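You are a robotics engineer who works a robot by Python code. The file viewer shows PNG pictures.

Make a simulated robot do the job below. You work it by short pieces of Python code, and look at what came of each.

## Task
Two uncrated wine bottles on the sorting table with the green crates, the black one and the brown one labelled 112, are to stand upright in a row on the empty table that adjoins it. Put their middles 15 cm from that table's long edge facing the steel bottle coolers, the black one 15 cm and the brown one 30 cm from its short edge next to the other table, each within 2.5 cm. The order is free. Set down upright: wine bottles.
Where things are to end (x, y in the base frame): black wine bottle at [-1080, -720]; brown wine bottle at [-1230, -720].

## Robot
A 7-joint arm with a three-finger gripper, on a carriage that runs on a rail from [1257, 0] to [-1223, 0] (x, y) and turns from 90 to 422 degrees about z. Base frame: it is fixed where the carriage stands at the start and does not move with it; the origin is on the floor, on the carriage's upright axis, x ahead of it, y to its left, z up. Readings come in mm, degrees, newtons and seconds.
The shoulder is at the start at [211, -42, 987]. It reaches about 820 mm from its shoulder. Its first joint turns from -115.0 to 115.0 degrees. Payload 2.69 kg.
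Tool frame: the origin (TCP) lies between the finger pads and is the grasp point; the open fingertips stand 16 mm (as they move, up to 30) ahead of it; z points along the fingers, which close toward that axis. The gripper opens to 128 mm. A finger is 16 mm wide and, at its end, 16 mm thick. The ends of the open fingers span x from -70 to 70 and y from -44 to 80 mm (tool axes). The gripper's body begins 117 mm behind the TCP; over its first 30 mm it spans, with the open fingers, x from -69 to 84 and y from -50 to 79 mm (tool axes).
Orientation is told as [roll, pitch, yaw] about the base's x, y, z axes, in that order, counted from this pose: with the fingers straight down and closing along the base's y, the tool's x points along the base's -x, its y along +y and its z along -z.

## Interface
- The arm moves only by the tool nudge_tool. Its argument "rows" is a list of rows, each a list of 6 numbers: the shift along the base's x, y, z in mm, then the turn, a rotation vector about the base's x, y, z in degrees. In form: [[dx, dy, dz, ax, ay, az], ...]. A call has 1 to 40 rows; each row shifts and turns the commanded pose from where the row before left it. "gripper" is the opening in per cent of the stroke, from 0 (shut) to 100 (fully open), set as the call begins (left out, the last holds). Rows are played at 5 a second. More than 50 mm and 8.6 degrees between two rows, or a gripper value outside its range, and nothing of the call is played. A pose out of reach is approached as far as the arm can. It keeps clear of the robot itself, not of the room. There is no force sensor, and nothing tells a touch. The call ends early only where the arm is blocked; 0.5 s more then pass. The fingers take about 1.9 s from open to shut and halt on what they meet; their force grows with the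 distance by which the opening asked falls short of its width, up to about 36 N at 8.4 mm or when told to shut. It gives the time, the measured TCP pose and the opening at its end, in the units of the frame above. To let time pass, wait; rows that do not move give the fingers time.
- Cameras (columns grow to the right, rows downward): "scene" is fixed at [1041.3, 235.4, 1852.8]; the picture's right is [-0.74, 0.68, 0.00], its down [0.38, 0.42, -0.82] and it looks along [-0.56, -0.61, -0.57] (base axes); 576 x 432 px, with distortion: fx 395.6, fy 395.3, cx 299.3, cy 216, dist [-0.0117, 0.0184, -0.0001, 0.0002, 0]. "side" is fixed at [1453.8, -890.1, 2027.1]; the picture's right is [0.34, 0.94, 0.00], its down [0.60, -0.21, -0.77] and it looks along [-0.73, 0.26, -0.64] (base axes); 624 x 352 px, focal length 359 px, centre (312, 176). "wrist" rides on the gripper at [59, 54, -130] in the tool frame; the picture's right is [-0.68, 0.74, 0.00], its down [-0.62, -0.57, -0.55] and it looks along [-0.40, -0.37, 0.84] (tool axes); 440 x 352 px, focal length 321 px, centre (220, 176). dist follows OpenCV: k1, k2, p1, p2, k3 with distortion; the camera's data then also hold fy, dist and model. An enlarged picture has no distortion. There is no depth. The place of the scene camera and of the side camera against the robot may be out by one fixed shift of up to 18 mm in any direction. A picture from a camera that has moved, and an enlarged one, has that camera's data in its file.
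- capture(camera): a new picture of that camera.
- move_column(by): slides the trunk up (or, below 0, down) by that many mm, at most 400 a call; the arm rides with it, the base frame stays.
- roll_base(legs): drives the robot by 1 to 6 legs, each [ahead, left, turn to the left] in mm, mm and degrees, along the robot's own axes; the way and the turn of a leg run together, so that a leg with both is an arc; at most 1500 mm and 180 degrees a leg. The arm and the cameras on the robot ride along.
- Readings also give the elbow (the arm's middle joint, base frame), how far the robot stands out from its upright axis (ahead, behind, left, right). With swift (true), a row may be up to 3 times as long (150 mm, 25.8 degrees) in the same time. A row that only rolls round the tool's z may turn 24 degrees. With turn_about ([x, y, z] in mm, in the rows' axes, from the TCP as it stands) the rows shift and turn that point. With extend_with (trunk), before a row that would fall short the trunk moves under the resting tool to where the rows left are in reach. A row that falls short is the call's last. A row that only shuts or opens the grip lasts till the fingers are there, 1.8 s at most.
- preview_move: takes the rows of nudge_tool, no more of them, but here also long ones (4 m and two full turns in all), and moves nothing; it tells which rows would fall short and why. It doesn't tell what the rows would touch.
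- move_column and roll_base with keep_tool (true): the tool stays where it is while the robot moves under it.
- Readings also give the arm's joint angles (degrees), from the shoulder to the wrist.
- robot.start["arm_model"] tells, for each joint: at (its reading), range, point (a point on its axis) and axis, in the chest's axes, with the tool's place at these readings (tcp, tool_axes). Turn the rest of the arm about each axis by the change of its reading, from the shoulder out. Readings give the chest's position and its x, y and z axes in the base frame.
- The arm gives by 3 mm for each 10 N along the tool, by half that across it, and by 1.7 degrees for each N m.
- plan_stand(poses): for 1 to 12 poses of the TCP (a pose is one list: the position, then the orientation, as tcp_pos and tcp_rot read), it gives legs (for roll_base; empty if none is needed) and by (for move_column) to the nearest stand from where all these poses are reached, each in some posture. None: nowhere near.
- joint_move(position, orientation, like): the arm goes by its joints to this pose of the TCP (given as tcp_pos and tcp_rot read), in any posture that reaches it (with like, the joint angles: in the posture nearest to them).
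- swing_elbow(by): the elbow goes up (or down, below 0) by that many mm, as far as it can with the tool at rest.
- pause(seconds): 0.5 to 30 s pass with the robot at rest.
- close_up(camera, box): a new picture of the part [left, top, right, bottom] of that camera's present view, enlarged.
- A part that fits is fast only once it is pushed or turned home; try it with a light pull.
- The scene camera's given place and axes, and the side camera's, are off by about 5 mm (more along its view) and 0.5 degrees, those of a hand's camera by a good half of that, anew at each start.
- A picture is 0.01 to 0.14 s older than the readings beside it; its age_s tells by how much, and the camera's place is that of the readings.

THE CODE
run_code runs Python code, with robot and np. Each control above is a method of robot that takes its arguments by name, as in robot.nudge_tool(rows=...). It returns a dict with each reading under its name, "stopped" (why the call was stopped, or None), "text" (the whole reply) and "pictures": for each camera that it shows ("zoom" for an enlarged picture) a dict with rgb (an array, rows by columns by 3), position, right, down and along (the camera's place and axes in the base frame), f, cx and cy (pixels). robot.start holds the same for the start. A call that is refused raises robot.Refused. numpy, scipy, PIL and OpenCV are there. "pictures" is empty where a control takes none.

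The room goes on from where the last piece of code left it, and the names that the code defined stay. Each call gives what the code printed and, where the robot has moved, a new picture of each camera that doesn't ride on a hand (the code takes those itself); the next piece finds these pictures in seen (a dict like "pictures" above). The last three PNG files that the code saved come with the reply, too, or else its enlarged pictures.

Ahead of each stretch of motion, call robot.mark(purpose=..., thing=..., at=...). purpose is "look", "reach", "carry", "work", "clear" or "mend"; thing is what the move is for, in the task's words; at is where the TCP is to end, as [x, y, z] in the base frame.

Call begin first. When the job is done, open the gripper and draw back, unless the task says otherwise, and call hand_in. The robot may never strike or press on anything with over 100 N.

Request:
begin()

```text
The code runs in /workdir/runs/start0.
time_s: 0.0
tcp_pos: [577.3, -131.2, 1069.5]
tcp_rot: [0.0, 0.0, 0.0]
finger_gap: 127.9
joint angles: [15.5, -1.7, 28.1, 43.5, -53.1, 138.9, -67.0]
elbow: [374.9, -80.5, 1242.2]
trunk travel left (down, up): [-624.0, 366.0]
robot x, y, heading: [1.1, -1.2, -0.2]
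stands out: [1467.0, 1434.0, 242.0, 219.0]
chest position: [-0.1, 0.4, 1005.8]
chest axes: [[1.0, 0.0, 0.0], [0.0, 1.0, 0.0], [0.0, 0.0, 1.0]]
at 0 s; pictures: scene, side
```

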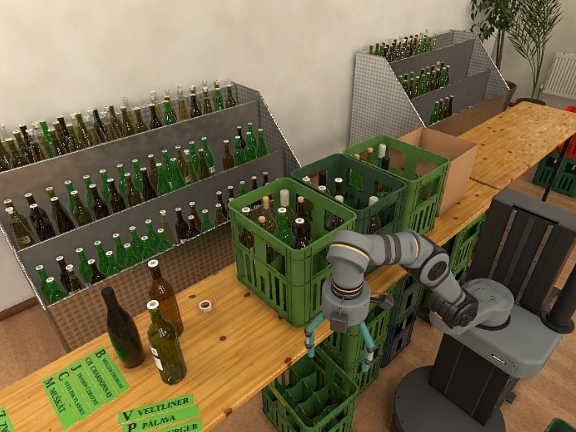

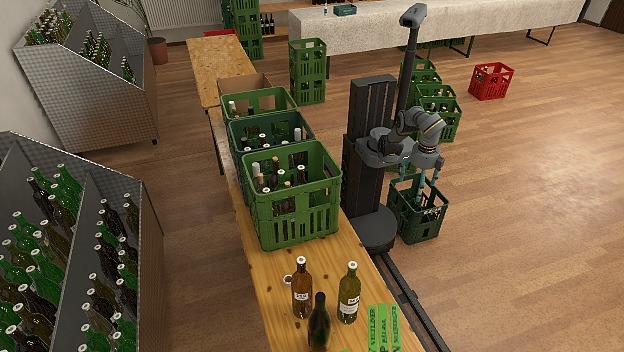

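```python
import json
print({k:v for k,v in robot.start.items() if k not in('pictures',)})
from PIL import Image
for k,p in robot.start['pictures'].items():
    print(k,{a:b for a,b in p.items() if a!='rgb'})
z1=robot.close_up(camera='scene',box=[80,245,240,405])
z2=robot.close_up(camera='side',box=[270,245,400,352])
for z in (z1,z2):
    print({a:b for a,b in z['pictures']['zoom'].items() if a!='rgb'}, z['pictures']['zoom']['rgb'].shape)
```

```text
{'stopped': None, 'text': 'time_s: 0.0\ntcp_pos: [577.3, -131.2, 1069.5]\ntcp_rot: [0.0, 0.0, 0.0]\nfinger_gap: 127.9\njoint angles: [15.5, -1.7, 28.1, 43.5, -53.1, 138.9, -67.0]\nelbow: [374.9, -80.5, 1242.2]\ntrunk travel left (down, up): [-624.0, 366.0]\nrobot x, y, heading: [1.1, -1.2, -0.2]\nstands out: [1467.0, 1434.0, 242.0, 219.0]\nchest position: [-0.1, 0.4, 1005.8]\nchest axes: [[1.0, 0.0, 0.0], [0.0, 1.0, 0.0], [0.0, 0.0, 1.0]]', 'time_s': 0.0, 'tcp_pos': [577.3, -131.2, 1069.5], 'tcp_rot': [0.0, 0.0, 0.0], 'finger_gap': 127.9, 'joint angles': [15.5, -1.7, 28.1, 43.5, -53.1, 138.9, -67.0], 'elbow': [374.9, -80.5, 1242.2], 'trunk travel left (down, up)': [-624.0, 366.0], 'robot x, y, heading': [1.1, -1.2, -0.2], 'stands out': [1467.0, 1434.0, 242.0, 219.0], 'chest position': [-0.1, 0.4, 1005.8], 'chest axes': [[1.0, 0.0, 0.0], [0.0, 1.0, 0.0], [0.0, 0.0, 1.0]], 'arm_model': {'at': [15.5, -1.68, 28.13, 43.5, -53.14, 138.92, -66.97], 'range': [[-112.0, 112.0], [-135.0, 135.0], [-18.0, 155.0], [2.0, 147.0], [-164.0, 164.0], [-164.0, 164.0], [-172.0, 172.0]], 'point': [[60.0, 0.0, -100.0], [211.3, -42.0, -20.0], [211.3, -42.0, 0.0], [372.8, -81.7, 236.7], [430.8, -96.0, 293.6], [576.9, -131.9, 343.5], [576.9, -131.9, 273.5]], 'axis': [[0.0, 0.0, -1.0], [0.0, 0.0, -1.0], [0.2389, 0.9711, 0.0], [0.2389, 0.9711, 0.0], [0.9215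, -0.2267, 0.3153], [0.7971, 0.3388, -0.4998], [0.0003, 0.0002, -1.0]], 'slides': [False, False, False, False, False, False, False], 'tcp': [577.0, -131.8, 63.5], 'tool_axes': [[-1.0, 0.0002, -0.0003], [0.0002, 1.0, 0.0002], [0.0003, 0.0002, -1.0]]}}
scene {'position': array([1041.3,  235.4, 1852.8]), 'right': array([-0.7368,  0.6761,  0.    ]), 'down': array([ 0.3843,  0.4187, -0.8228]), 'along': array([-0.5563, -0.6062, -0.5683]), 'f': 395.6, 'cx': 299.3, 'cy': 216.0, 'fy': 395.3, 'dist': array([-0.0117,  0.0184, -0.0001,  0.0002,  0.    ]), 'model': 'radial', 'age_s': 0.062}
wrist {'position': array([ 518. ,  -78.4, 1199.7]), 'right': array([0.6768, 0.7361, 0.0011]), 'down': array([ 0.6148, -0.566 ,  0.5492]), 'along': array([ 0.4049, -0.371 , -0.8356]), 'f': 321.0, 'cx': 220.0, 'cy': 176.0, 'age_s': 0.024}
side {'position': array([1453.8, -890.1, 2027.1]), 'right': array([0.3357, 0.942 , 0.    ]), 'down': array([ 0.6008, -0.2141, -0.7702]), 'along': array([-0.7255,  0.2586, -0.6379]), 'f': 359.2, 'cx': 312.0, 'cy': 176.0, 'age_s': 0.104}
{'position': array([1041.3,  235.4, 1852.8]), 'right': array([-0.7368,  0.6761,  0.    ]), 'down': array([ 0.3843,  0.4187, -0.8228]), 'along': array([-0.5563, -0.6062, -0.5683]), 'f': 1072.2, 'cx': 666.1, 'cy': -78.7, 'age_s': 0.062} (435, 576, 3)
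{'position': array([1453.8, -890.1, 2027.1]), 'right': array([0.3357, 0.942 , 0.    ]), 'down': array([ 0.6008, -0.2141, -0.7702]), 'along': array([-0.7255,  0.2586, -0.6379]), 'f': 1181.6, 'cx': 236.3, 'cy': -227.0, 'age_s': 0.104} (352, 624, 3)
at 0 s; pictures: 002_zoom.png, 003_zoom.png
```

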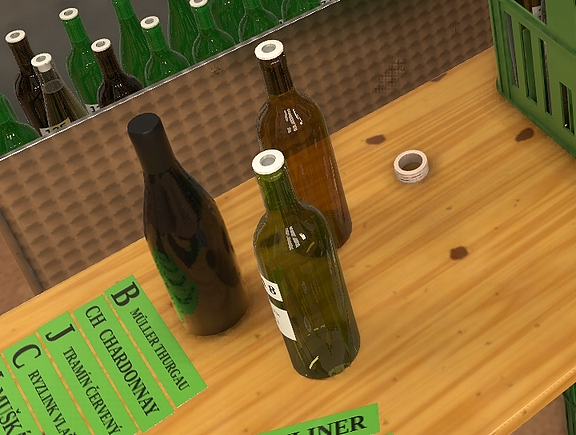

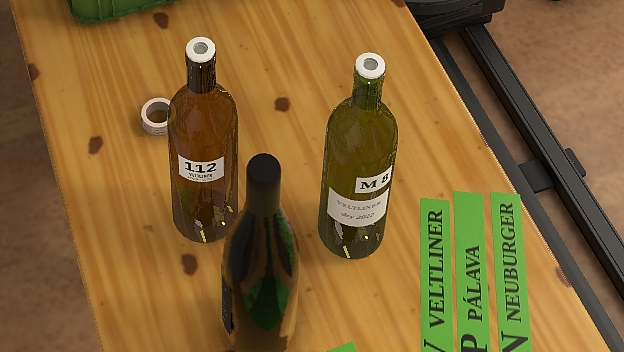

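```python
Z={}
def zoom(name,cam,box):
    z=robot.close_up(camera=cam,box=box)['pictures']['zoom']; Z[name]=z
    Image.fromarray(z['rgb']).save(name+'.png'); print(name,z['rgb'].shape,z['f'],z['cx'],z['cy'])
    return z
zoom('s_b','scene',[90,250,202,390])
zoom('d_b','side',[275,250,385,352])
zoom('s_t','scene',[420,80,576,220])
```

```text
s_b (435, 576, 3) 1225.5 763.7 -105.5
d_b (352, 624, 3) 1239.5 249.9 -255.4
s_t (435, 576, 3) 1227.0 -329.0 422.7
at 0 s; pictures: s_b.png, d_b.png, s_t.png
```

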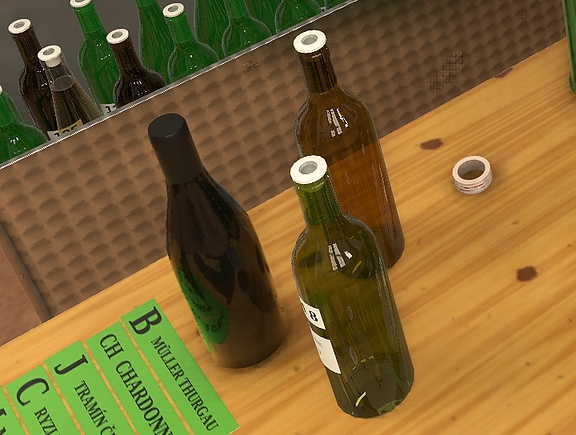

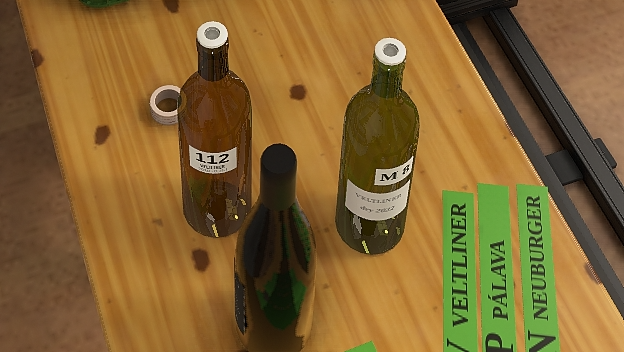

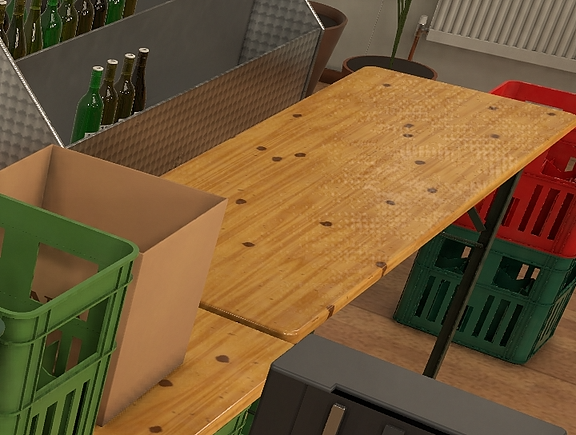

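```python
zoom('d_t','side',[165,20,305,125])
zoom('d_r','side',[310,0,500,260])
zoom('s_r','scene',[290,180,576,432])
```

```text
d_t (352, 624, 3) 1204.1 570.1 523.0
d_r (352, 624, 3) 486.3 201.6 238.3
s_r (435, 576, 3) 681.3 59.0 62.1
at 0 s; pictures: d_t.png, d_r.png, s_r.png
```

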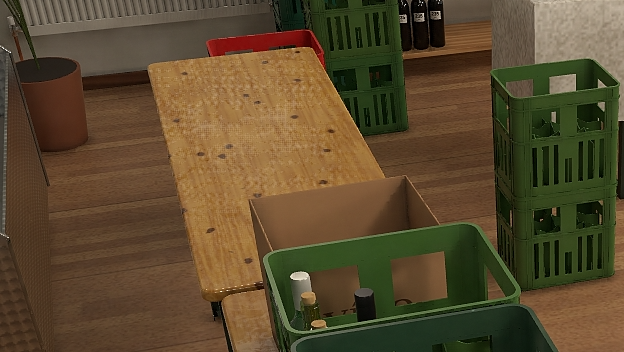

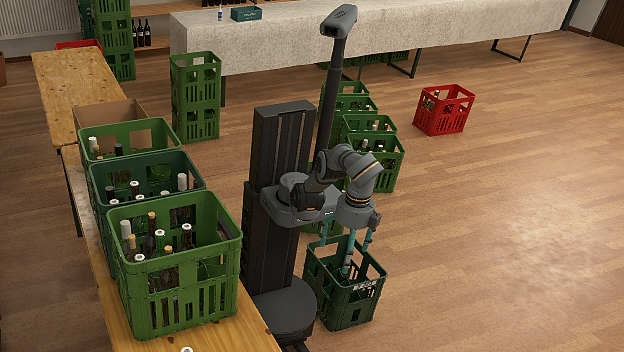

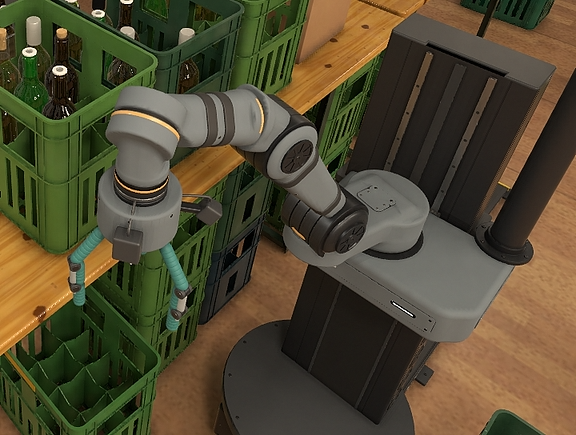

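```python
def ray(p,u,v):
    x=(u-p['cx'])/p['f']; y=(v-p['cy'])/p.get('fy',p['f'])
    d=np.array(p['along'])+x*np.array(p['right'])+y*np.array(p['down'])
    return np.array(p['position'],float), d/np.linalg.norm(d)
def tri(*obs):
    A=np.zeros((3,3));b=np.zeros(3);R=[ray(*o) for o in obs]
    for o,d in R:
        M=np.eye(3)-np.outer(d,d);A+=M;b+=M@o
    X=np.linalg.solve(A,b)
    return X.round(1),[round(float(np.linalg.norm(np.cross(X-o,d))),1) for o,d in R]
def onz(p,u,v,z):
    o,d=ray(p,u,v);return (o+d*(z-o[2])/d[2]).round(1)
def proj(p,X):
    d=np.array(X,float)-p['position'];z=d@p['along']
    return np.array([p['cx']+p['f']*(d@p['right'])/z,p['cy']+p.get('fy',p['f'])*(d@p['down'])/z])
s,d=Z['s_b'],Z['d_b']
print('brown',tri((s,310,40),(d,212,33)))
print('olive',tri((s,309,168),(d,390,50)))
print('black',tri((s,166,125),(d,279,158)))
print('tape',tri((s,472,168),(d,167,100)))
print('knot',tri((s,527,273),(d,298,92)))
print('knot',tri((s,431,144),(d,101,134)))
s,d=Z['s_t'],Z['d_t']
print('far corner cooler',tri((s,366,66),(d,149,65)))
print('box corners',tri((s,53,144),(d,250,199)),tri((s,227,198),(d,406,176)))
print('knots',tri((s,262,148),(d,200,154)),tri((s,277,159),(d,221,157)),tri((s,300,155),(d,230,146)),tri((s,326,224),(d,323,182)))
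```

```text
brown (array([ 770.9, -684.4, 1092.7]), [1.1, 1.1])
olive (array([ 842.7, -537.1, 1091.4]), [1.0, 1.0])
black (array([ 910.2, -670.6, 1088.1]), [0.8, 0.8])
tape (array([ 633.3, -699.8,  807.2]), [2.3, 2.3])
knot (array([ 661.7, -549.2,  788.6]), [2.5, 2.5])
knot (array([ 641.4, -780.5,  790.8]), [1.3, 1.3])
far corner cooler (array([-2373.9,  -851.7,   806. ]), [10.7, 10.7])
box corners (array([-699.9, -745.1, 1084.6]), [6.8, 6.8]) (array([-707.6, -451.4, 1083.8]), [7.9, 7.9])
knots (array([-1668. ,  -783.1,   798.8]), [9.7, 9.7]) (array([-1639. ,  -734.5,   795.8]), [10.0, 10.0]) (array([-1681.7,  -704.9,   803.1]), [9.0, 9.0]) (array([-1392.7,  -518.8,   797.3]), [8.3, 8.3])
at 0 s; pictures: none, as the robot has not moved
```

```python
zoom('s_c','scene',[220,125,470,330])
zoom('d_c','side',[200,65,360,260])
zoom('d_f','side',[330,130,470,270])
```

```text
s_c (435, 576, 3) 837.7 190.9 193.0
d_c (352, 624, 3) 648.4 369.8 200.4
d_f (352, 624, 3) 903.1 90.7 115.7
at 0 s; pictures: s_c.png, d_c.png, d_f.png
```

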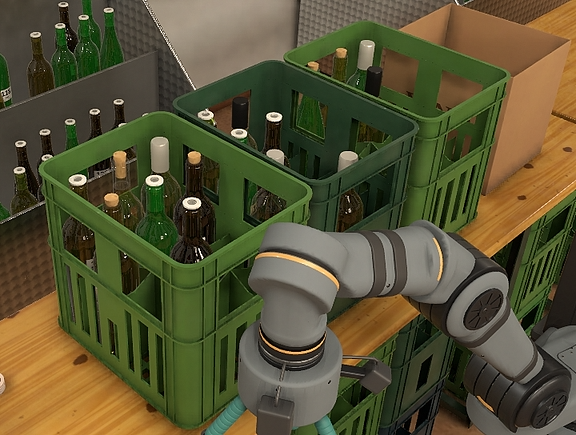

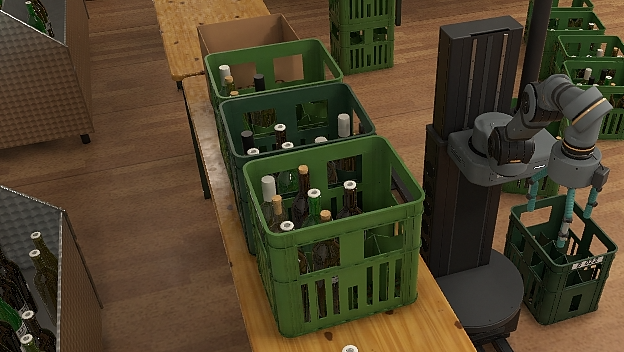

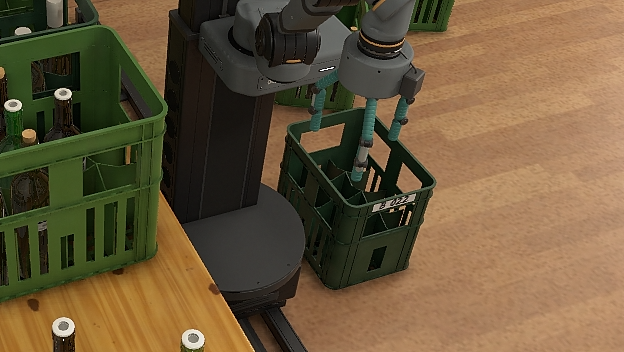

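```python
s,d=Z['s_c'],Z['d_c']
print('crate1 corners',tri((s,41,168),(d,272,245)),tri((s,181,269),(d,421,199)),tri((s,310,189),(d,384,136)),tri((s,158,112),(d,243,163)))
print('crate2',tri((s,417,124),(d,347,84)),'crate3',tri((s,509,74),(d,318,40)))
print('bottles in crate',tri((s,160,141),(d,268,179)),tri((s,194,156),(d,303,168)),tri((s,367,43),(d,224,67)))
S0,D0=robot.start['pictures']['scene'],robot.start['pictures']['side']
print('table aisle edge',[onz(Z['d_f'],u,v,790) for u,v in[(163,197),(213,283),(253,350)]])
print('table cooler edge',[onz(Z['d_b'],u,v,790) for u,v in[(24,30),(60,180),(103,340)]])
print('t2 corners side',[onz(Z['d_t'],u,v,795) for u,v in[(203,296),(148,65),(313,47),(385,176),(262,285),(222,297)]])
print('t2 corners scene',[onz(Z['s_t'],u,v,795) for u,v in[(293,337),(201,302),(366,66),(386,262),(520,170)]])
print('floor crate top',[onz(Z['d_f'],u,v,350) for u,v in[(288,128),(352,208),(436,183),(368,108)]])
print('floor crate bot',[onz(Z['d_f'],u,v,0) for u,v in[(333,290),(408,268),(278,215)]])
print('base disc',[onz(Z['d_f'],u,v,250) for u,v in[(304,240),(250,291)]])
for poses in ([[771,-684,1055,0,0,-90]],[[910,-670,1055,0,0,-90]],[[-1230,-720,1055,0,0,-90]],[[771,-684,1055,0,0,0]]):
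    r=robot.plan_stand(poses=poses);print(r['text'])
```

```text
crate1 corners (array([ 464.8, -755.8, 1114.2]), [12.4, 12.4]) (array([ 460.6, -417.2, 1124.7]), [0.0, 0.0]) (array([ 207.9, -410.7, 1135.3]), [6.1, 6.1]) (array([ 207.3, -759.1, 1131. ]), [0.2, 0.2])
crate2 (array([ -72.3, -415.3, 1134.6]), [8.3, 8.3]) crate3 (array([-368.2, -413.1, 1130.4]), [7.2, 7.2])
bottles in crate (array([ 245.5, -712.4, 1103.9]), [3.3, 3.3]) (array([ 244.3, -627.1, 1113. ]), [2.8, 2.8]) (array([-331.9, -715. , 1106.4]), [4.7, 4.7])
table aisle edge [array([ 326.4, -339.6,  790. ]), array([ 552.4, -340.9,  790. ]), array([ 701.7, -340.2,  790. ])]
table cooler edge [array([ 470., -833.,  790.]), array([ 683.2, -836.9,  790. ]), array([ 868.7, -836. ,  790. ])]
t2 corners side [array([-899.6, -860.7,  795. ]), array([-2374.2,  -855. ,   795. ]), array([-2369.6,  -365. ,   795. ]), array([-1361. ,  -370.3,   795. ]), array([-905.9, -738.2,  795. ]), array([-882.1, -824. ,  795. ])]
t2 corners scene [array([-939.7, -370.7,  795. ]), array([-939. , -535.9,  795. ]), array([-2447.2,  -873.4,   795. ]), array([-1338.2,  -378. ,   795. ]), array([-1996.1,  -360.3,   795. ])]
floor crate top [array([-211.9,  303.6,  350. ]), array([126.9, 301.8, 350. ]), array([121.4, 563.9, 350. ]), array([-213.2,  570.1,  350. ])]
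floor crate bot [array([115. , 321.2,   0. ]), array([117.3, 571.1,   0. ]), array([-200.8,  317.4,    0. ])]
base disc [array([107.6, 188.8, 250. ]), array([213.3, -25.2, 250. ])]
legs: [[674.7, 0.2, 0.0], [0.0, 0.0, -60.0]]
by: 300.0
legs: [[824.7, 0.3, 0.0], [0.0, 0.0, -60.0]]
by: 300.0
legs: [[-1125.3, -0.4, 0.0], [0.0, 0.0, -90.0]]
by: 300.0
legs: [[674.7, 0.2, 0.0], [0.0, 0.0, -60.0]]
by: 300.0
at 0 s; pictures: scene, side
```

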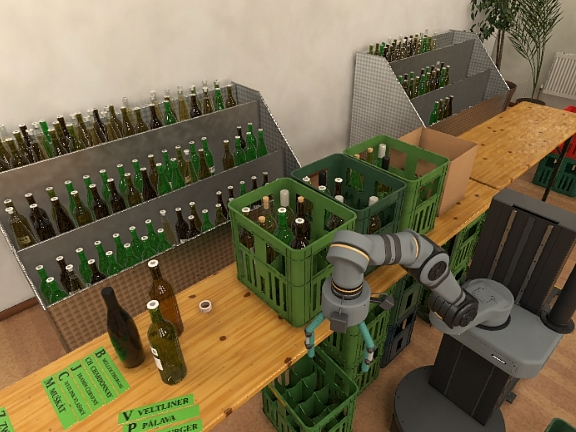

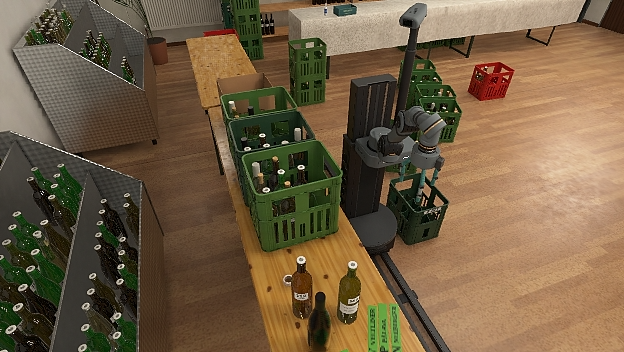

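```python
zoom('d_col','side',[325,60,425,260])
zoom('s_col','scene',[385,170,576,432])
zoom('d_cr','side',[380,40,500,200])
```

```text
d_col (352, 624, 3) 632.2 201.1 204.2
s_col (435, 576, 3) 655.4 78.7 76.3
d_cr (352, 624, 3) 790.2 30.4 299.2
at 0 s; pictures: d_col.png, s_col.png, d_cr.png
```

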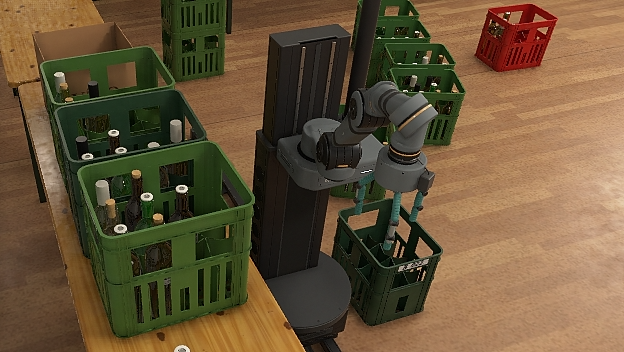

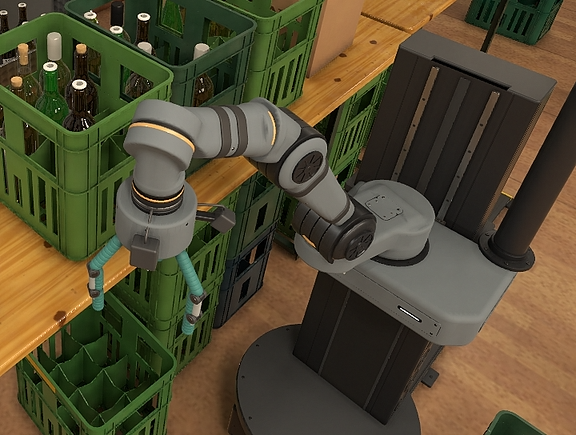

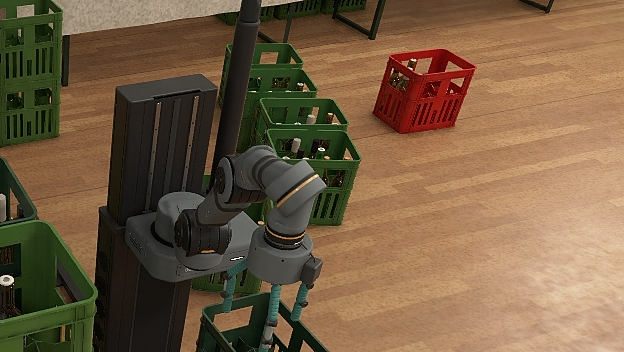

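```python
s,d=Z['s_col'],Z['d_cr']
print(tri((s,399,45),(d,130,102)),tri((s,422,28),(d,116,88)),tri((s,557,82),(d,201,73)),tri((s,541,103),(d,217,87)))
print('floor crates',[onz(d,u,v,350) for u,v in[(266,130),(272,163),(360,160),(347,130),(260,99),(225,44)]],[onz(d,u,v,0) for u,v in[(190,290),(258,296),(342,224)]])
from scipy.spatial.transform import Rotation as Ro
AM=robot.start['arm_model']
def fk(q,full=False):
    R=np.eye(3);t=np.zeros(3);pts=[]
    for i in range(7):
        a=np.array(AM['axis'][i]);a=a/np.linalg.norm(a);p=np.array(AM['point'][i])
        pts.append(R@p+t)
        Ri=Ro.from_rotvec(a*np.radians(q[i]-AM['at'][i])).as_matrix()
        t=R@(p-Ri@p)+t;R=R@Ri
    T=R@np.array(AM['tcp'])+t;A=R@np.array(AM['tool_axes']).T
    return (T,A,pts) if full else (T,A)
print(fk(AM['at'],True))
print(fk([0,0,90,2,0,90,0],True))
print(fk([0,0,0,90,0,90,0],True))
```

```text
(array([ -54.2, -111.9, 1226.5]), [5.5, 5.5]) (array([-137.9, -109.3, 1226.9]), [8.1, 8.1]) (array([-136.7,  117.4, 1226.8]), [4.0, 4.0]) (array([ -61. ,  118.7, 1222.8]), [3.8, 3.8])
floor crates [array([-1219.9,  1185.3,   350. ]), array([-957.9, 1047.2,  350. ]), array([-854.7, 1411.5,  350. ]), array([-1097.9,  1527.7,   350. ]), array([-1501.3,  1331.6,   350. ]), array([-2152.7,  1522.1,   350. ])] [array([-688.6,  564.6,    0. ]), array([-562. ,  804.9,    0. ]), array([-881. , 1445.2,    0. ])]
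(array([ 577. , -131.8,   63.5]), array([[-1.e+00,  2.e-04,  3.e-04],
       [ 2.e-04,  1.e+00,  2.e-04],
       [-3.e-04,  2.e-04, -1.e+00]]), [array([  60.,    0., -100.]), array([211.3, -42. , -20. ]), array([211.3, -42. ,   0. ]), array([372.8, -81.7, 236.7]), array([430.8, -96. , 293.6]), array([ 576.9, -131.9,  343.5]), array([ 576.9, -131.9,  273.5])])
(array([ 800.02791857,  121.28914644, -252.78390991]), array([[-0.86535532,  0.45030937,  0.21995865],
       [ 0.50025676,  0.74982928,  0.43301193],
       [ 0.03005783,  0.48474488, -0.874139  ]]), [array([  60.,    0., -100.]), array([ 2.17021299e+02, -3.93127341e-02, -2.00000000e+01]), array([ 2.17021299e+02, -3.93127341e-02, -1.42108547e-14]), array([ 5.04172156e+02, -1.39568923e-02, -3.50658644e+01]), array([ 5.79979130e+02, -4.56263776e-02, -2.51741202e+00]), array([ 7.38388490e+02,  4.17433403e-02, -8.03982172e+00]), array([753.77846862,  30.33163904, -69.24170706])])
(array([555.36095066, 121.29282947,  79.8905922 ]), array([[-8.65877166e-01,  4.33117710e-01,  2.50331668e-01],
       [ 5.00256772e-01,  7.49829540e-01,  4.33011474e-01],
       [-1.61205702e-04,  5.00164763e-01, -8.65930280e-01]]), [array([  60.,    0., -100.]), array([ 2.17021299e+02, -3.93127341e-02, -2.00000000e+01]), array([ 2.17021299e+02, -3.93127341e-02, -1.42108547e-14]), array([ 2.52087164e+02, -1.01621976e-02,  2.87150856e+02]), array([ 3.26712034e+02, -4.18138885e-02,  3.22325106e+02]), array([4.85217624e+02, 4.55543809e-02, 3.22334468e+02]), array([502.73414329,  30.33541807, 261.70695136])])
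at 0 s; pictures: none, as the robot has not moved
```

```python
import cv2
def ticks(name,cam,box,xy,z0,n=16,step=20):
    z=robot.close_up(camera=cam,box=box)['pictures']['zoom'];Z[name]=z
    im=z['rgb'].copy()
    im=cv2.resize(im,None,fx=2,fy=2,interpolation=cv2.INTER_CUBIC)
    for c,zz in zip(xy,z0):
      v=np.array([c[0],c[1],0])-z['position'];v[2]=0;v/=np.linalg.norm(v);sd=np.array([-v[1],v[0],0])
      for i in range(n):
        for r,col in((0,(255,0,0)),(15,(0,255,255)),(-15,(0,255,255)),(38,(255,0,255)),(-38,(255,0,255))):
            u=proj(z,np.array([c[0],c[1],zz-i*step])+r*sd)*2+0.5
            cv2.circle(im,(int(round(u[0])),int(round(u[1]))),2,col,-1)
    Image.fromarray(im).save(name+'.png')
ticks('n1','scene',[92,255,196,372],[(771,-684.4),(910.2,-670.6)],[1092.7,1088.1])
ticks('n2','side',[280,252,350,352],[(771,-684.4),(910.2,-670.6)],[1092.7,1088.1])
```

```text
at 0 s; pictures: n1.png, n2.png
```

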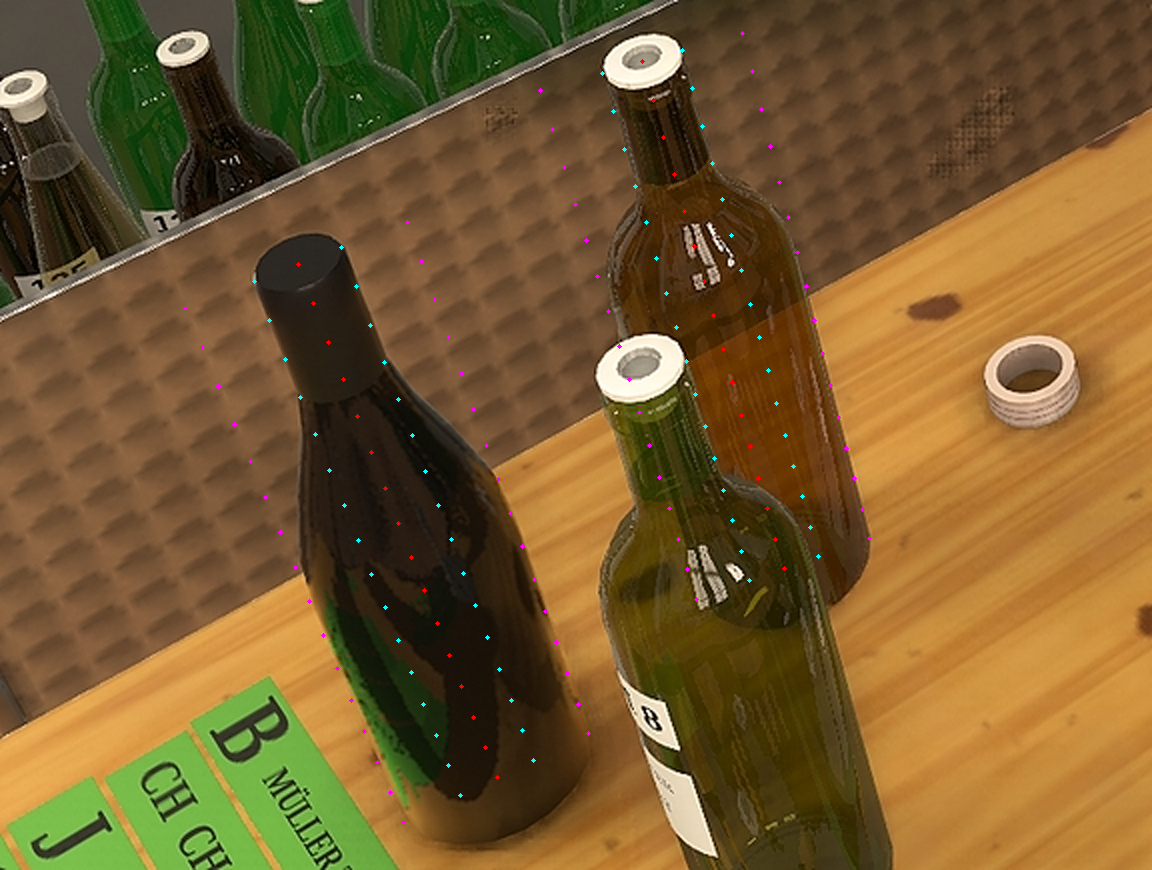

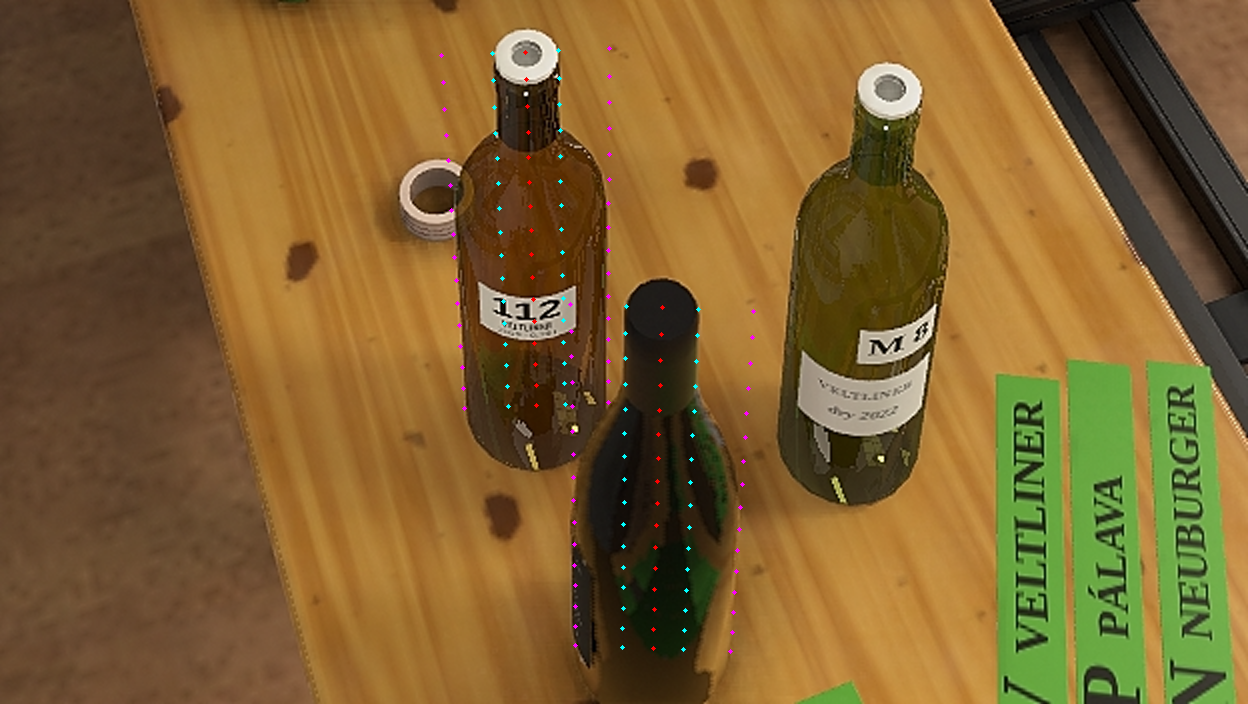

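```python
w=robot.start['pictures']['wrist']
Image.fromarray(w['rgb']).resize((880,704),Image.BICUBIC).save('w0.png')
def toolR(rot):
    return Ro.from_euler('xyz',rot,degrees=True).as_matrix()@np.diag([-1,1,-1])
def showhand(name,cam,box,tcp,rot):
    z=robot.close_up(camera=cam,box=box)['pictures']['zoom'];Z[name]=z
    im=cv2.resize(z['rgb'],None,fx=2,fy=2,interpolation=cv2.INTER_CUBIC)
    R=toolR(rot)
    for p in [(0,0,0),(0,72,16),(62.3,-36,16),(-62.3,-36,16),(0,0,-117),(59,54,-130)]:
        u=proj(z,np.array(tcp)+R@np.array(p))*2+.5
        cv2.circle(im,(int(round(u[0])),int(round(u[1]))),3,(255,0,0),-1)
    Image.fromarray(im).save(name+'.png')
showhand('h1','scene',[295,280,405,375],[577.3,-131.2,1069.5],[0,0,0])
showhand('h2','side',[395,145,460,210],[577.3,-131.2,1069.5],[0,0,0])
```

```text
at 0 s; pictures: w0.png, h1.png, h2.png
```

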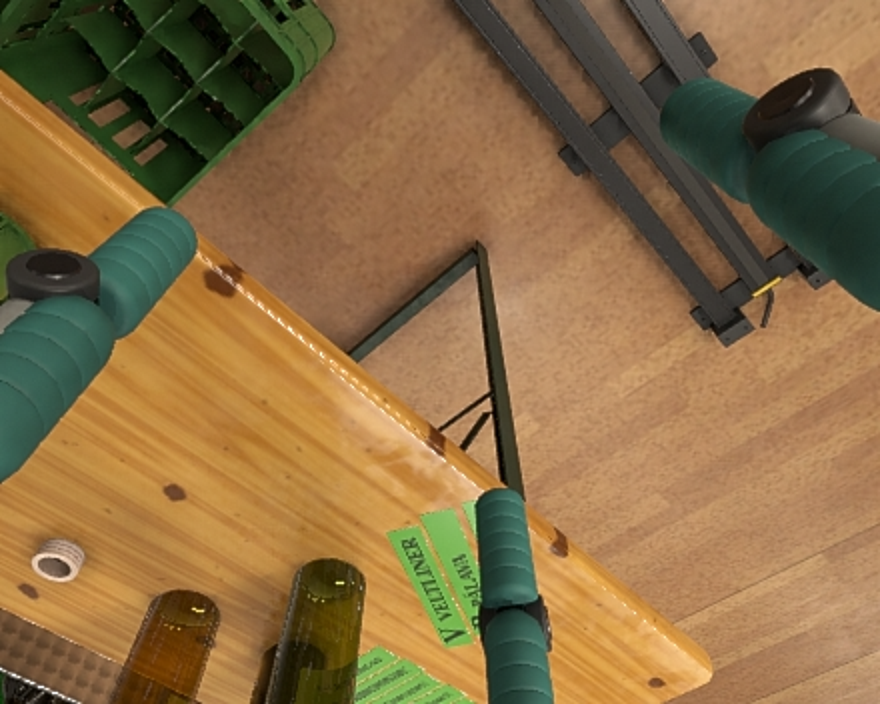

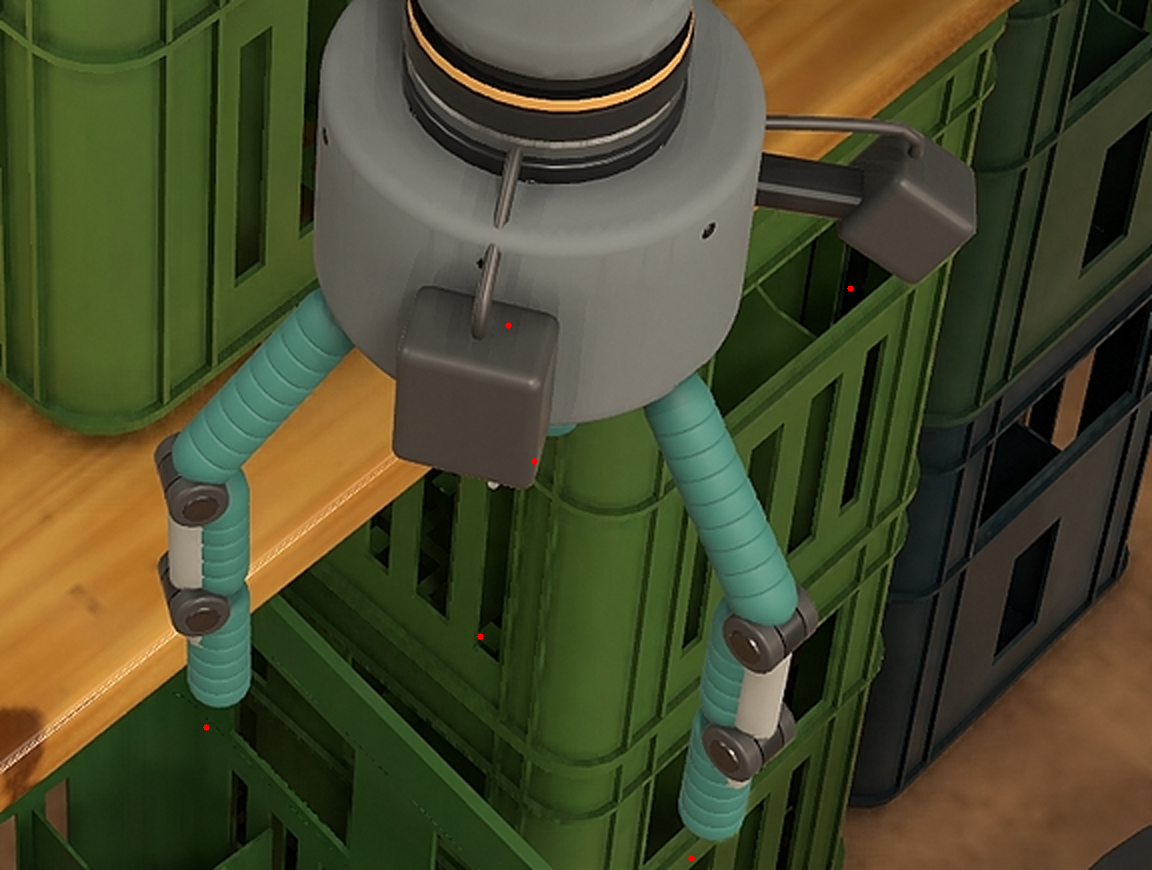

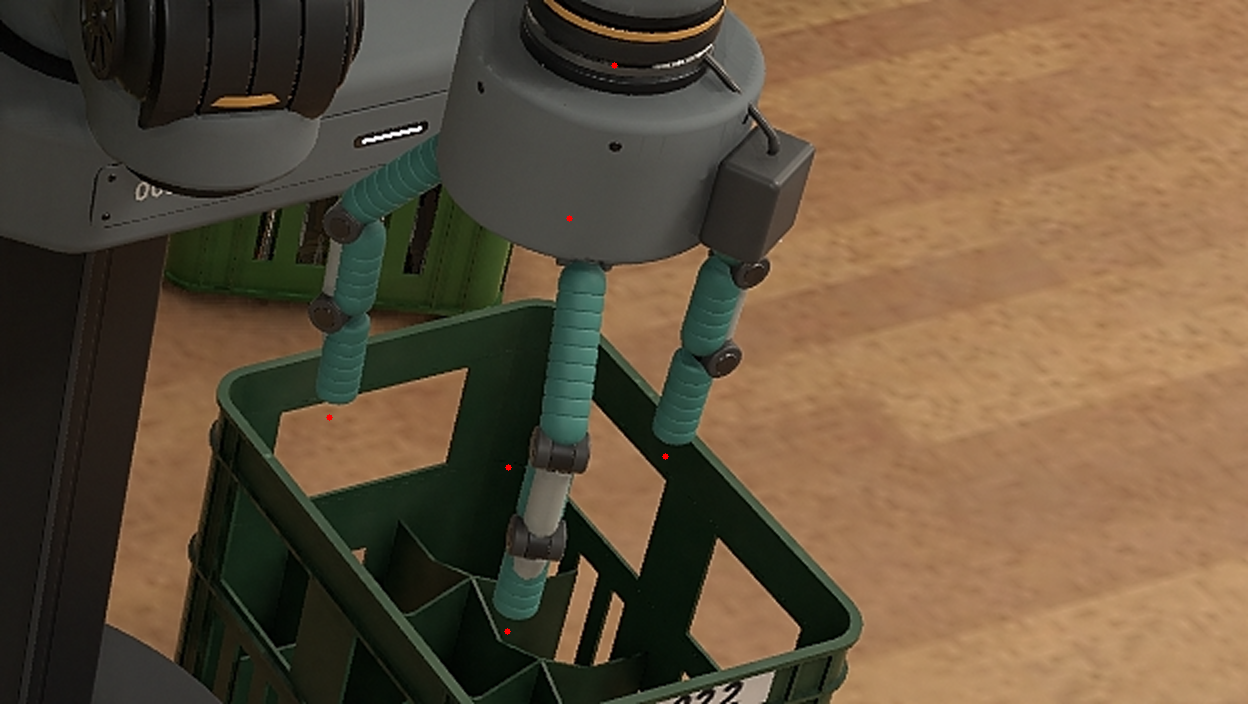

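```python
h=lambda u:(u-.5)/2
a=tri((Z['h1'],h(219),h(690)),(Z['h2'],h(517),h(604)));b=tri((Z['h1'],h(711),h(822)),(Z['h2'],h(675),h(430)))
R=toolR([0,0,0]);T=np.array([577.3,-131.2,1069.5])
print(a,a[0]-(T+R@[-62.3,-36,14]));print(b,b[0]-(T+R@[0,72,14]))
w=robot.start['pictures']['wrist']
print('knot via wrist',tri((w,h(174),h(492)),(Z['s_b'],527,273),(Z['d_b'],298,92)),onz(w,h(174),h(492),780),onz(w,h(174),h(492),790))
print('knot2',onz(w,h(28),h(590),780),onz(w,h(28),h(590),790))
from scipy.optimize import least_squares
rng=np.array(AM['range'])
def ik(T,A,q0):
    def f(q):
        t,a=fk(q);return np.r_[t-T,Ro.from_matrix(a@A.T).as_rotvec()*300,(q-q0)*0.002]
    r=least_squares(f,np.clip(q0,rng[:,0]+1,rng[:,1]-1),bounds=(rng[:,0],rng[:,1]))
    return r.x,np.linalg.norm(r.fun[:6])
q=np.array(AM['at'])
for ahead,z in [(577,1419),(684,1190),(684,1055),(684,1200),(660,1290),(600,1385),(540,1440),(520,1460),(600,1385),(670,1280),(720,1130),(720,1050)]:
    q,e=ik(np.array([ahead,-20,z-1356]),toolR([0,0,0]),q);print(ahead,z,q.round(0),round(e,1))
```

```text
(array([ 637.7, -165.6, 1066.3]), [1.4, 1.4]) [-1.9  1.6 10.8]
(array([ 575. ,  -57.1, 1065.9]), [1.6, 1.6]) [-2.3  2.1 10.4]
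knot via wrist (array([ 663.5, -546.9,  786.6]), [6.7, 5.7, 1.5]) [ 668.8 -546.6  780. ] [ 665.2 -535.4  790. ]
knot2 [ 648.9 -776.7  780. ] [ 645.8 -760.   790. ]
577 1419 [  6.  -5.  23.  53. -48. 132. -49.] 0.0
684 1190 [  4.  -3.  48.  63. -23.  82. -24.] 0.0
684 1055 [  4.  -2.  61.  70. -15.  57. -16.] 0.0
684 1200 [  4.  -3.  48.  62. -24.  84. -25.] 0.0
660 1290 [  4.  -3.  39.  56. -32. 102. -33.] 0.0
600 1385 [  5.  -5.  26.  56. -41. 121. -42.] 0.0
540 1440 [  6.  -6.  15.  59. -49. 134. -50.] 0.0
520 1460 [  7.  -7.  12.  58. -55. 141. -55.] 0.0
600 1385 [  6.  -5.  26.  56. -41. 121. -42.] 0.0
670 1280 [  5.  -4.  42.  53. -32. 102. -33.] 0.0
720 1130 [  4.  -3.  63.  46. -24.  84. -25.] 0.0
720 1050 [  4.  -2.  71.  48. -20.  71. -21.] 0.0
at 0 s; pictures: none, as the robot has not moved
```

```python
def rep(r):
    print(r['text'].replace('\n',' | '), '| stopped:',r['stopped']);return r
robot.mark(purpose='reach',thing='brown wine bottle labelled 112',at=[773,-686,1052])
r=rep(robot.move_column(by=350))
r=rep(robot.roll_base(legs=[[790,0,0],[0,0,-90]]))
W={}
def wrist(name):
    c=robot.capture(camera='wrist');p=c['pictures']['wrist'];W[name]=p
    Image.fromarray(p['rgb']).resize((880,704),Image.BICUBIC).save(name+'.png');return p
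wrist('w1')
```

```text
time_s: 4.7 | tcp_pos: [577.6, -130.5, 1418.8] | tcp_rot: [0.0, 0.0, 0.0] | finger_gap: 127.9 | joint angles: [15.6, -1.8, 28.1, 43.7, -53.0, 138.7, -66.8] | elbow: [371.2, -80.2, 1594.9] | trunk travel left (down, up): [-974.0, 16.0] | robot x, y, heading: [1.1, -1.2, -0.2] | stands out: [1467.0, 1434.0, 242.0, 219.0] | chest position: [-0.4, 0.5, 1355.7] | chest axes: [[1.0, 0.0, -0.0001], [0.0, 1.0, 0.0], [0.0001, 0.0, 1.0]] | stopped: None
time_s: 13.0 | tcp_pos: [647.9, -576.9, 1419.9] | tcp_rot: [0.0, 0.1, -90.4] | finger_gap: 127.9 | joint angles: [15.6, -1.9, 28.3, 43.0, -53.6, 139.5, -67.3] | elbow: [699.3, -374.8, 1591.5] | trunk travel left (down, up): [-973.0, 17.0] | robot x, y, heading: [785.3, 0.6, -90.4] | stands out: [657.0, 218.0, 684.0, 2218.0] | chest position: [783.1, 1.3, 1355.7] | chest axes: [[-0.0065, -1.0, 0.0], [1.0, -0.0065, -0.0002], [0.0002, 0.0, 1.0]] | stopped: None
at 13 s; pictures: scene, side, w1.png
```

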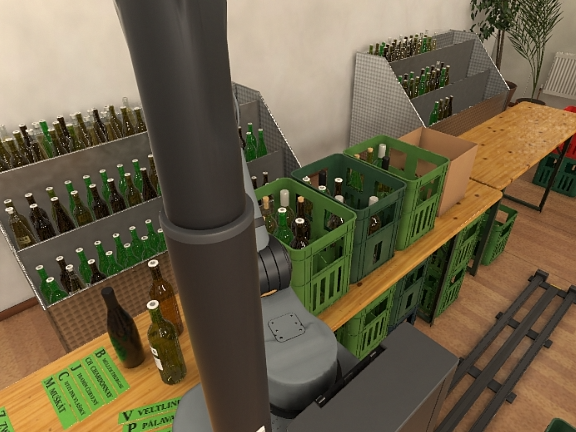

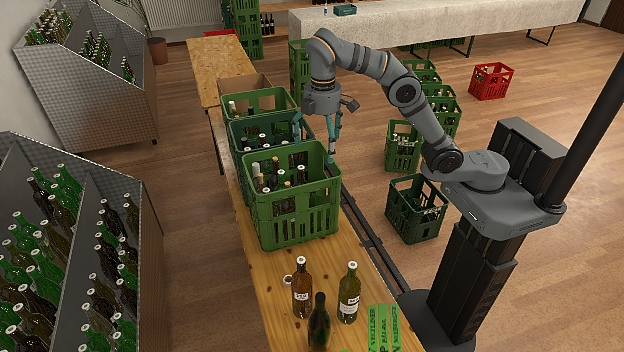

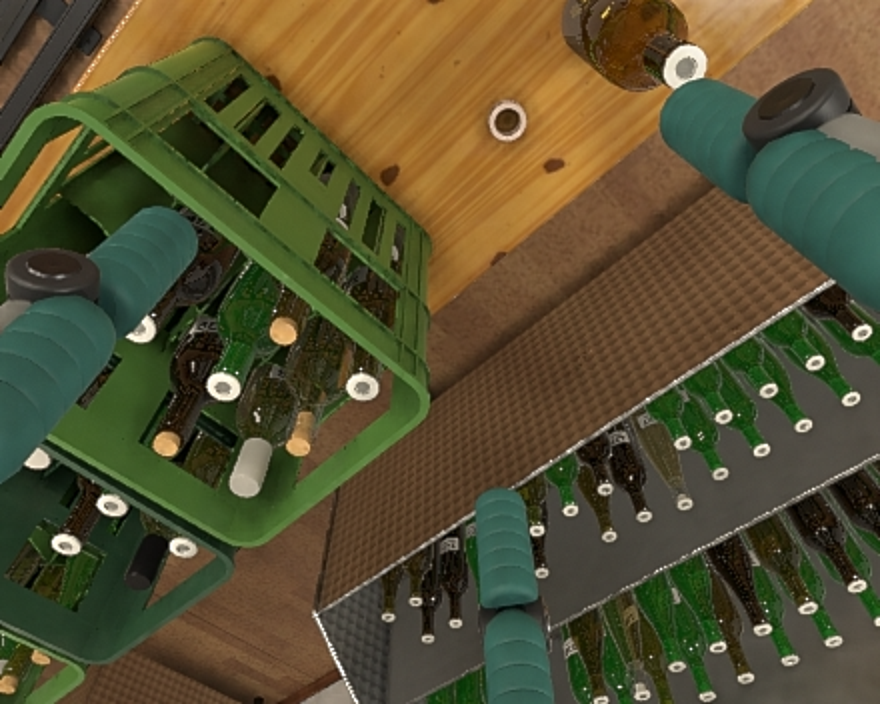

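```python
print(onz(W['w1'],h(685),h(65),1082), 'knot',onz(W['w1'],h(554),h(165),780),'tape',onz(W['w1'],h(507),h(121),797))
print(tri((W['w1'],h(554),h(165)),(w,h(28),h(590))))
from scipy.interpolate import CubicSpline
def state():
    c=robot.capture(camera='wrist');return np.array(c['tcp_pos']),np.array(c['tcp_rot'])
def path(pts,vmax=40,acc=12,rot=(0,0,0),vend=None):
    """smooth rows through pts (first = present), mm per row, eased at both ends"""
    P=np.array(pts,float)
    s=np.r_[0,np.cumsum(np.linalg.norm(np.diff(P,axis=0),axis=1))]
    from scipy.interpolate import PchipInterpolator
    c=PchipInterpolator(s,P);C=c(np.linspace(0,s[-1],600))
    L=np.r_[0,np.cumsum(np.linalg.norm(np.diff(C,axis=0),axis=1))]
    dec=vend or acc
    for n in range(1,41):
        i=np.arange(n);v=np.minimum(np.minimum(acc*(i+1),dec*(n-i)),vmax).astype(float)
        if v.sum()>=L[-1]:break
    v*=L[-1]/v.sum();l=np.r_[0,np.cumsum(v)]
    Q=np.stack([np.interp(l,L,C[:,k]) for k in range(3)],1)
    return [[*map(float,np.round(d,2)),*map(float,np.round(np.array(rot)*vv/L[-1],3))] for d,vv in zip(np.diff(Q,axis=0),v)]
def rotfix(cur,want):
    return Ro.from_matrix(toolR(want)@toolR(cur).T).as_rotvec(degrees=True)
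T,O=np.array(r['tcp_pos']),np.array(r['tcp_rot'])
rows=path([T,[745,-665,1260],[773,-686,1140]],vmax=45,acc=15,rot=rotfix(O,[0,0,-90]))
print(np.array(rows));print(robot.preview_move(rows=rows)['text'])
```

```text
[ 772.9 -685.5 1082. ] knot [ 643.2 -784.   780. ] tape [ 636.1 -701.7  797. ]
(array([ 646.5, -783.7,  777. ]), [3.7, 3.7])
[[ 7.960e+00 -7.500e+00 -8.630e+00 -4.000e-03  0.000e+00  1.700e-02]
 [ 1.542e+01 -1.449e+01 -1.812e+01 -8.000e-03  0.000e+00  3.300e-02]
 [ 2.174e+01 -2.027e+01 -2.936e+01 -1.200e-02  0.000e+00  5.000e-02]
 [ 1.981e+01 -1.814e+01 -3.200e+01 -1.200e-02  0.000e+00  5.000e-02]
 [ 1.749e+01 -1.549e+01 -3.463e+01 -1.200e-02  0.000e+00  5.000e-02]
 [ 1.467e+01 -1.221e+01 -3.715e+01 -1.200e-02  0.000e+00  5.000e-02]
 [ 1.187e+01 -9.390e+00 -3.895e+01 -1.200e-02  0.000e+00  5.000e-02]
 [ 9.410e+00 -7.190e+00 -4.007e+01 -1.200e-02  0.000e+00  5.000e-02]
 [ 4.800e+00 -3.290e+00 -2.724e+01 -8.000e-03  0.000e+00  3.300e-02]
 [ 1.920e+00 -1.130e+00 -1.375e+01 -4.000e-03  0.000e+00  1.700e-02]]
every row is in reach
at 13 s; pictures: scene, side
```

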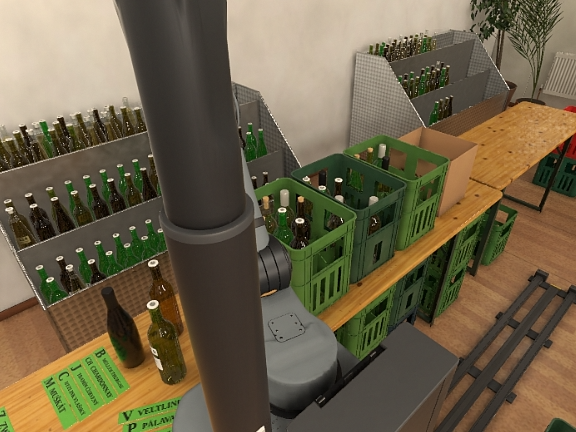

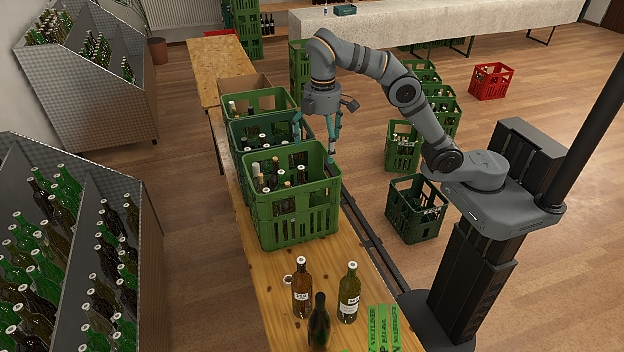

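```python
r=rep(robot.nudge_tool(rows=rows,gripper=65))
p=wrist('w2')
print(proj(p,[773,-686,1082])*2+.5)
zoom('d2','side',[275,205,375,335])
```

```text
time_s: 15.3 | tcp_pos: [774.8, -686.2, 1138.3] | tcp_rot: [-0.1, 0.1, -90.2] | finger_gap: 83.7 | joint angles: [2.2, -2.4, 52.4, 67.2, -19.7, 71.1, -19.7] | elbow: [775.7, -465.1, 1502.5] | joints allow a turn about the tool's z of: [210.0, -150.0] | trunk travel left (down, up): [-973.0, 17.0] | robot x, y, heading: [785.3, 0.6, -90.4] | stands out: [755.0, 218.0, 684.0, 2218.0] | chest position: [782.9, 1.0, 1355.7] | chest axes: [[-0.0068, -1.0, -0.0002], [1.0, -0.0068, -0.0001], [0.0001, -0.0002, 1.0]] | stopped: None
[433.73972099 242.9003762 ]
d2 (352, 624, 3) 972.6 276.8 -78.5
at 15 s; pictures: scene, side, w2.png, d2.png
```

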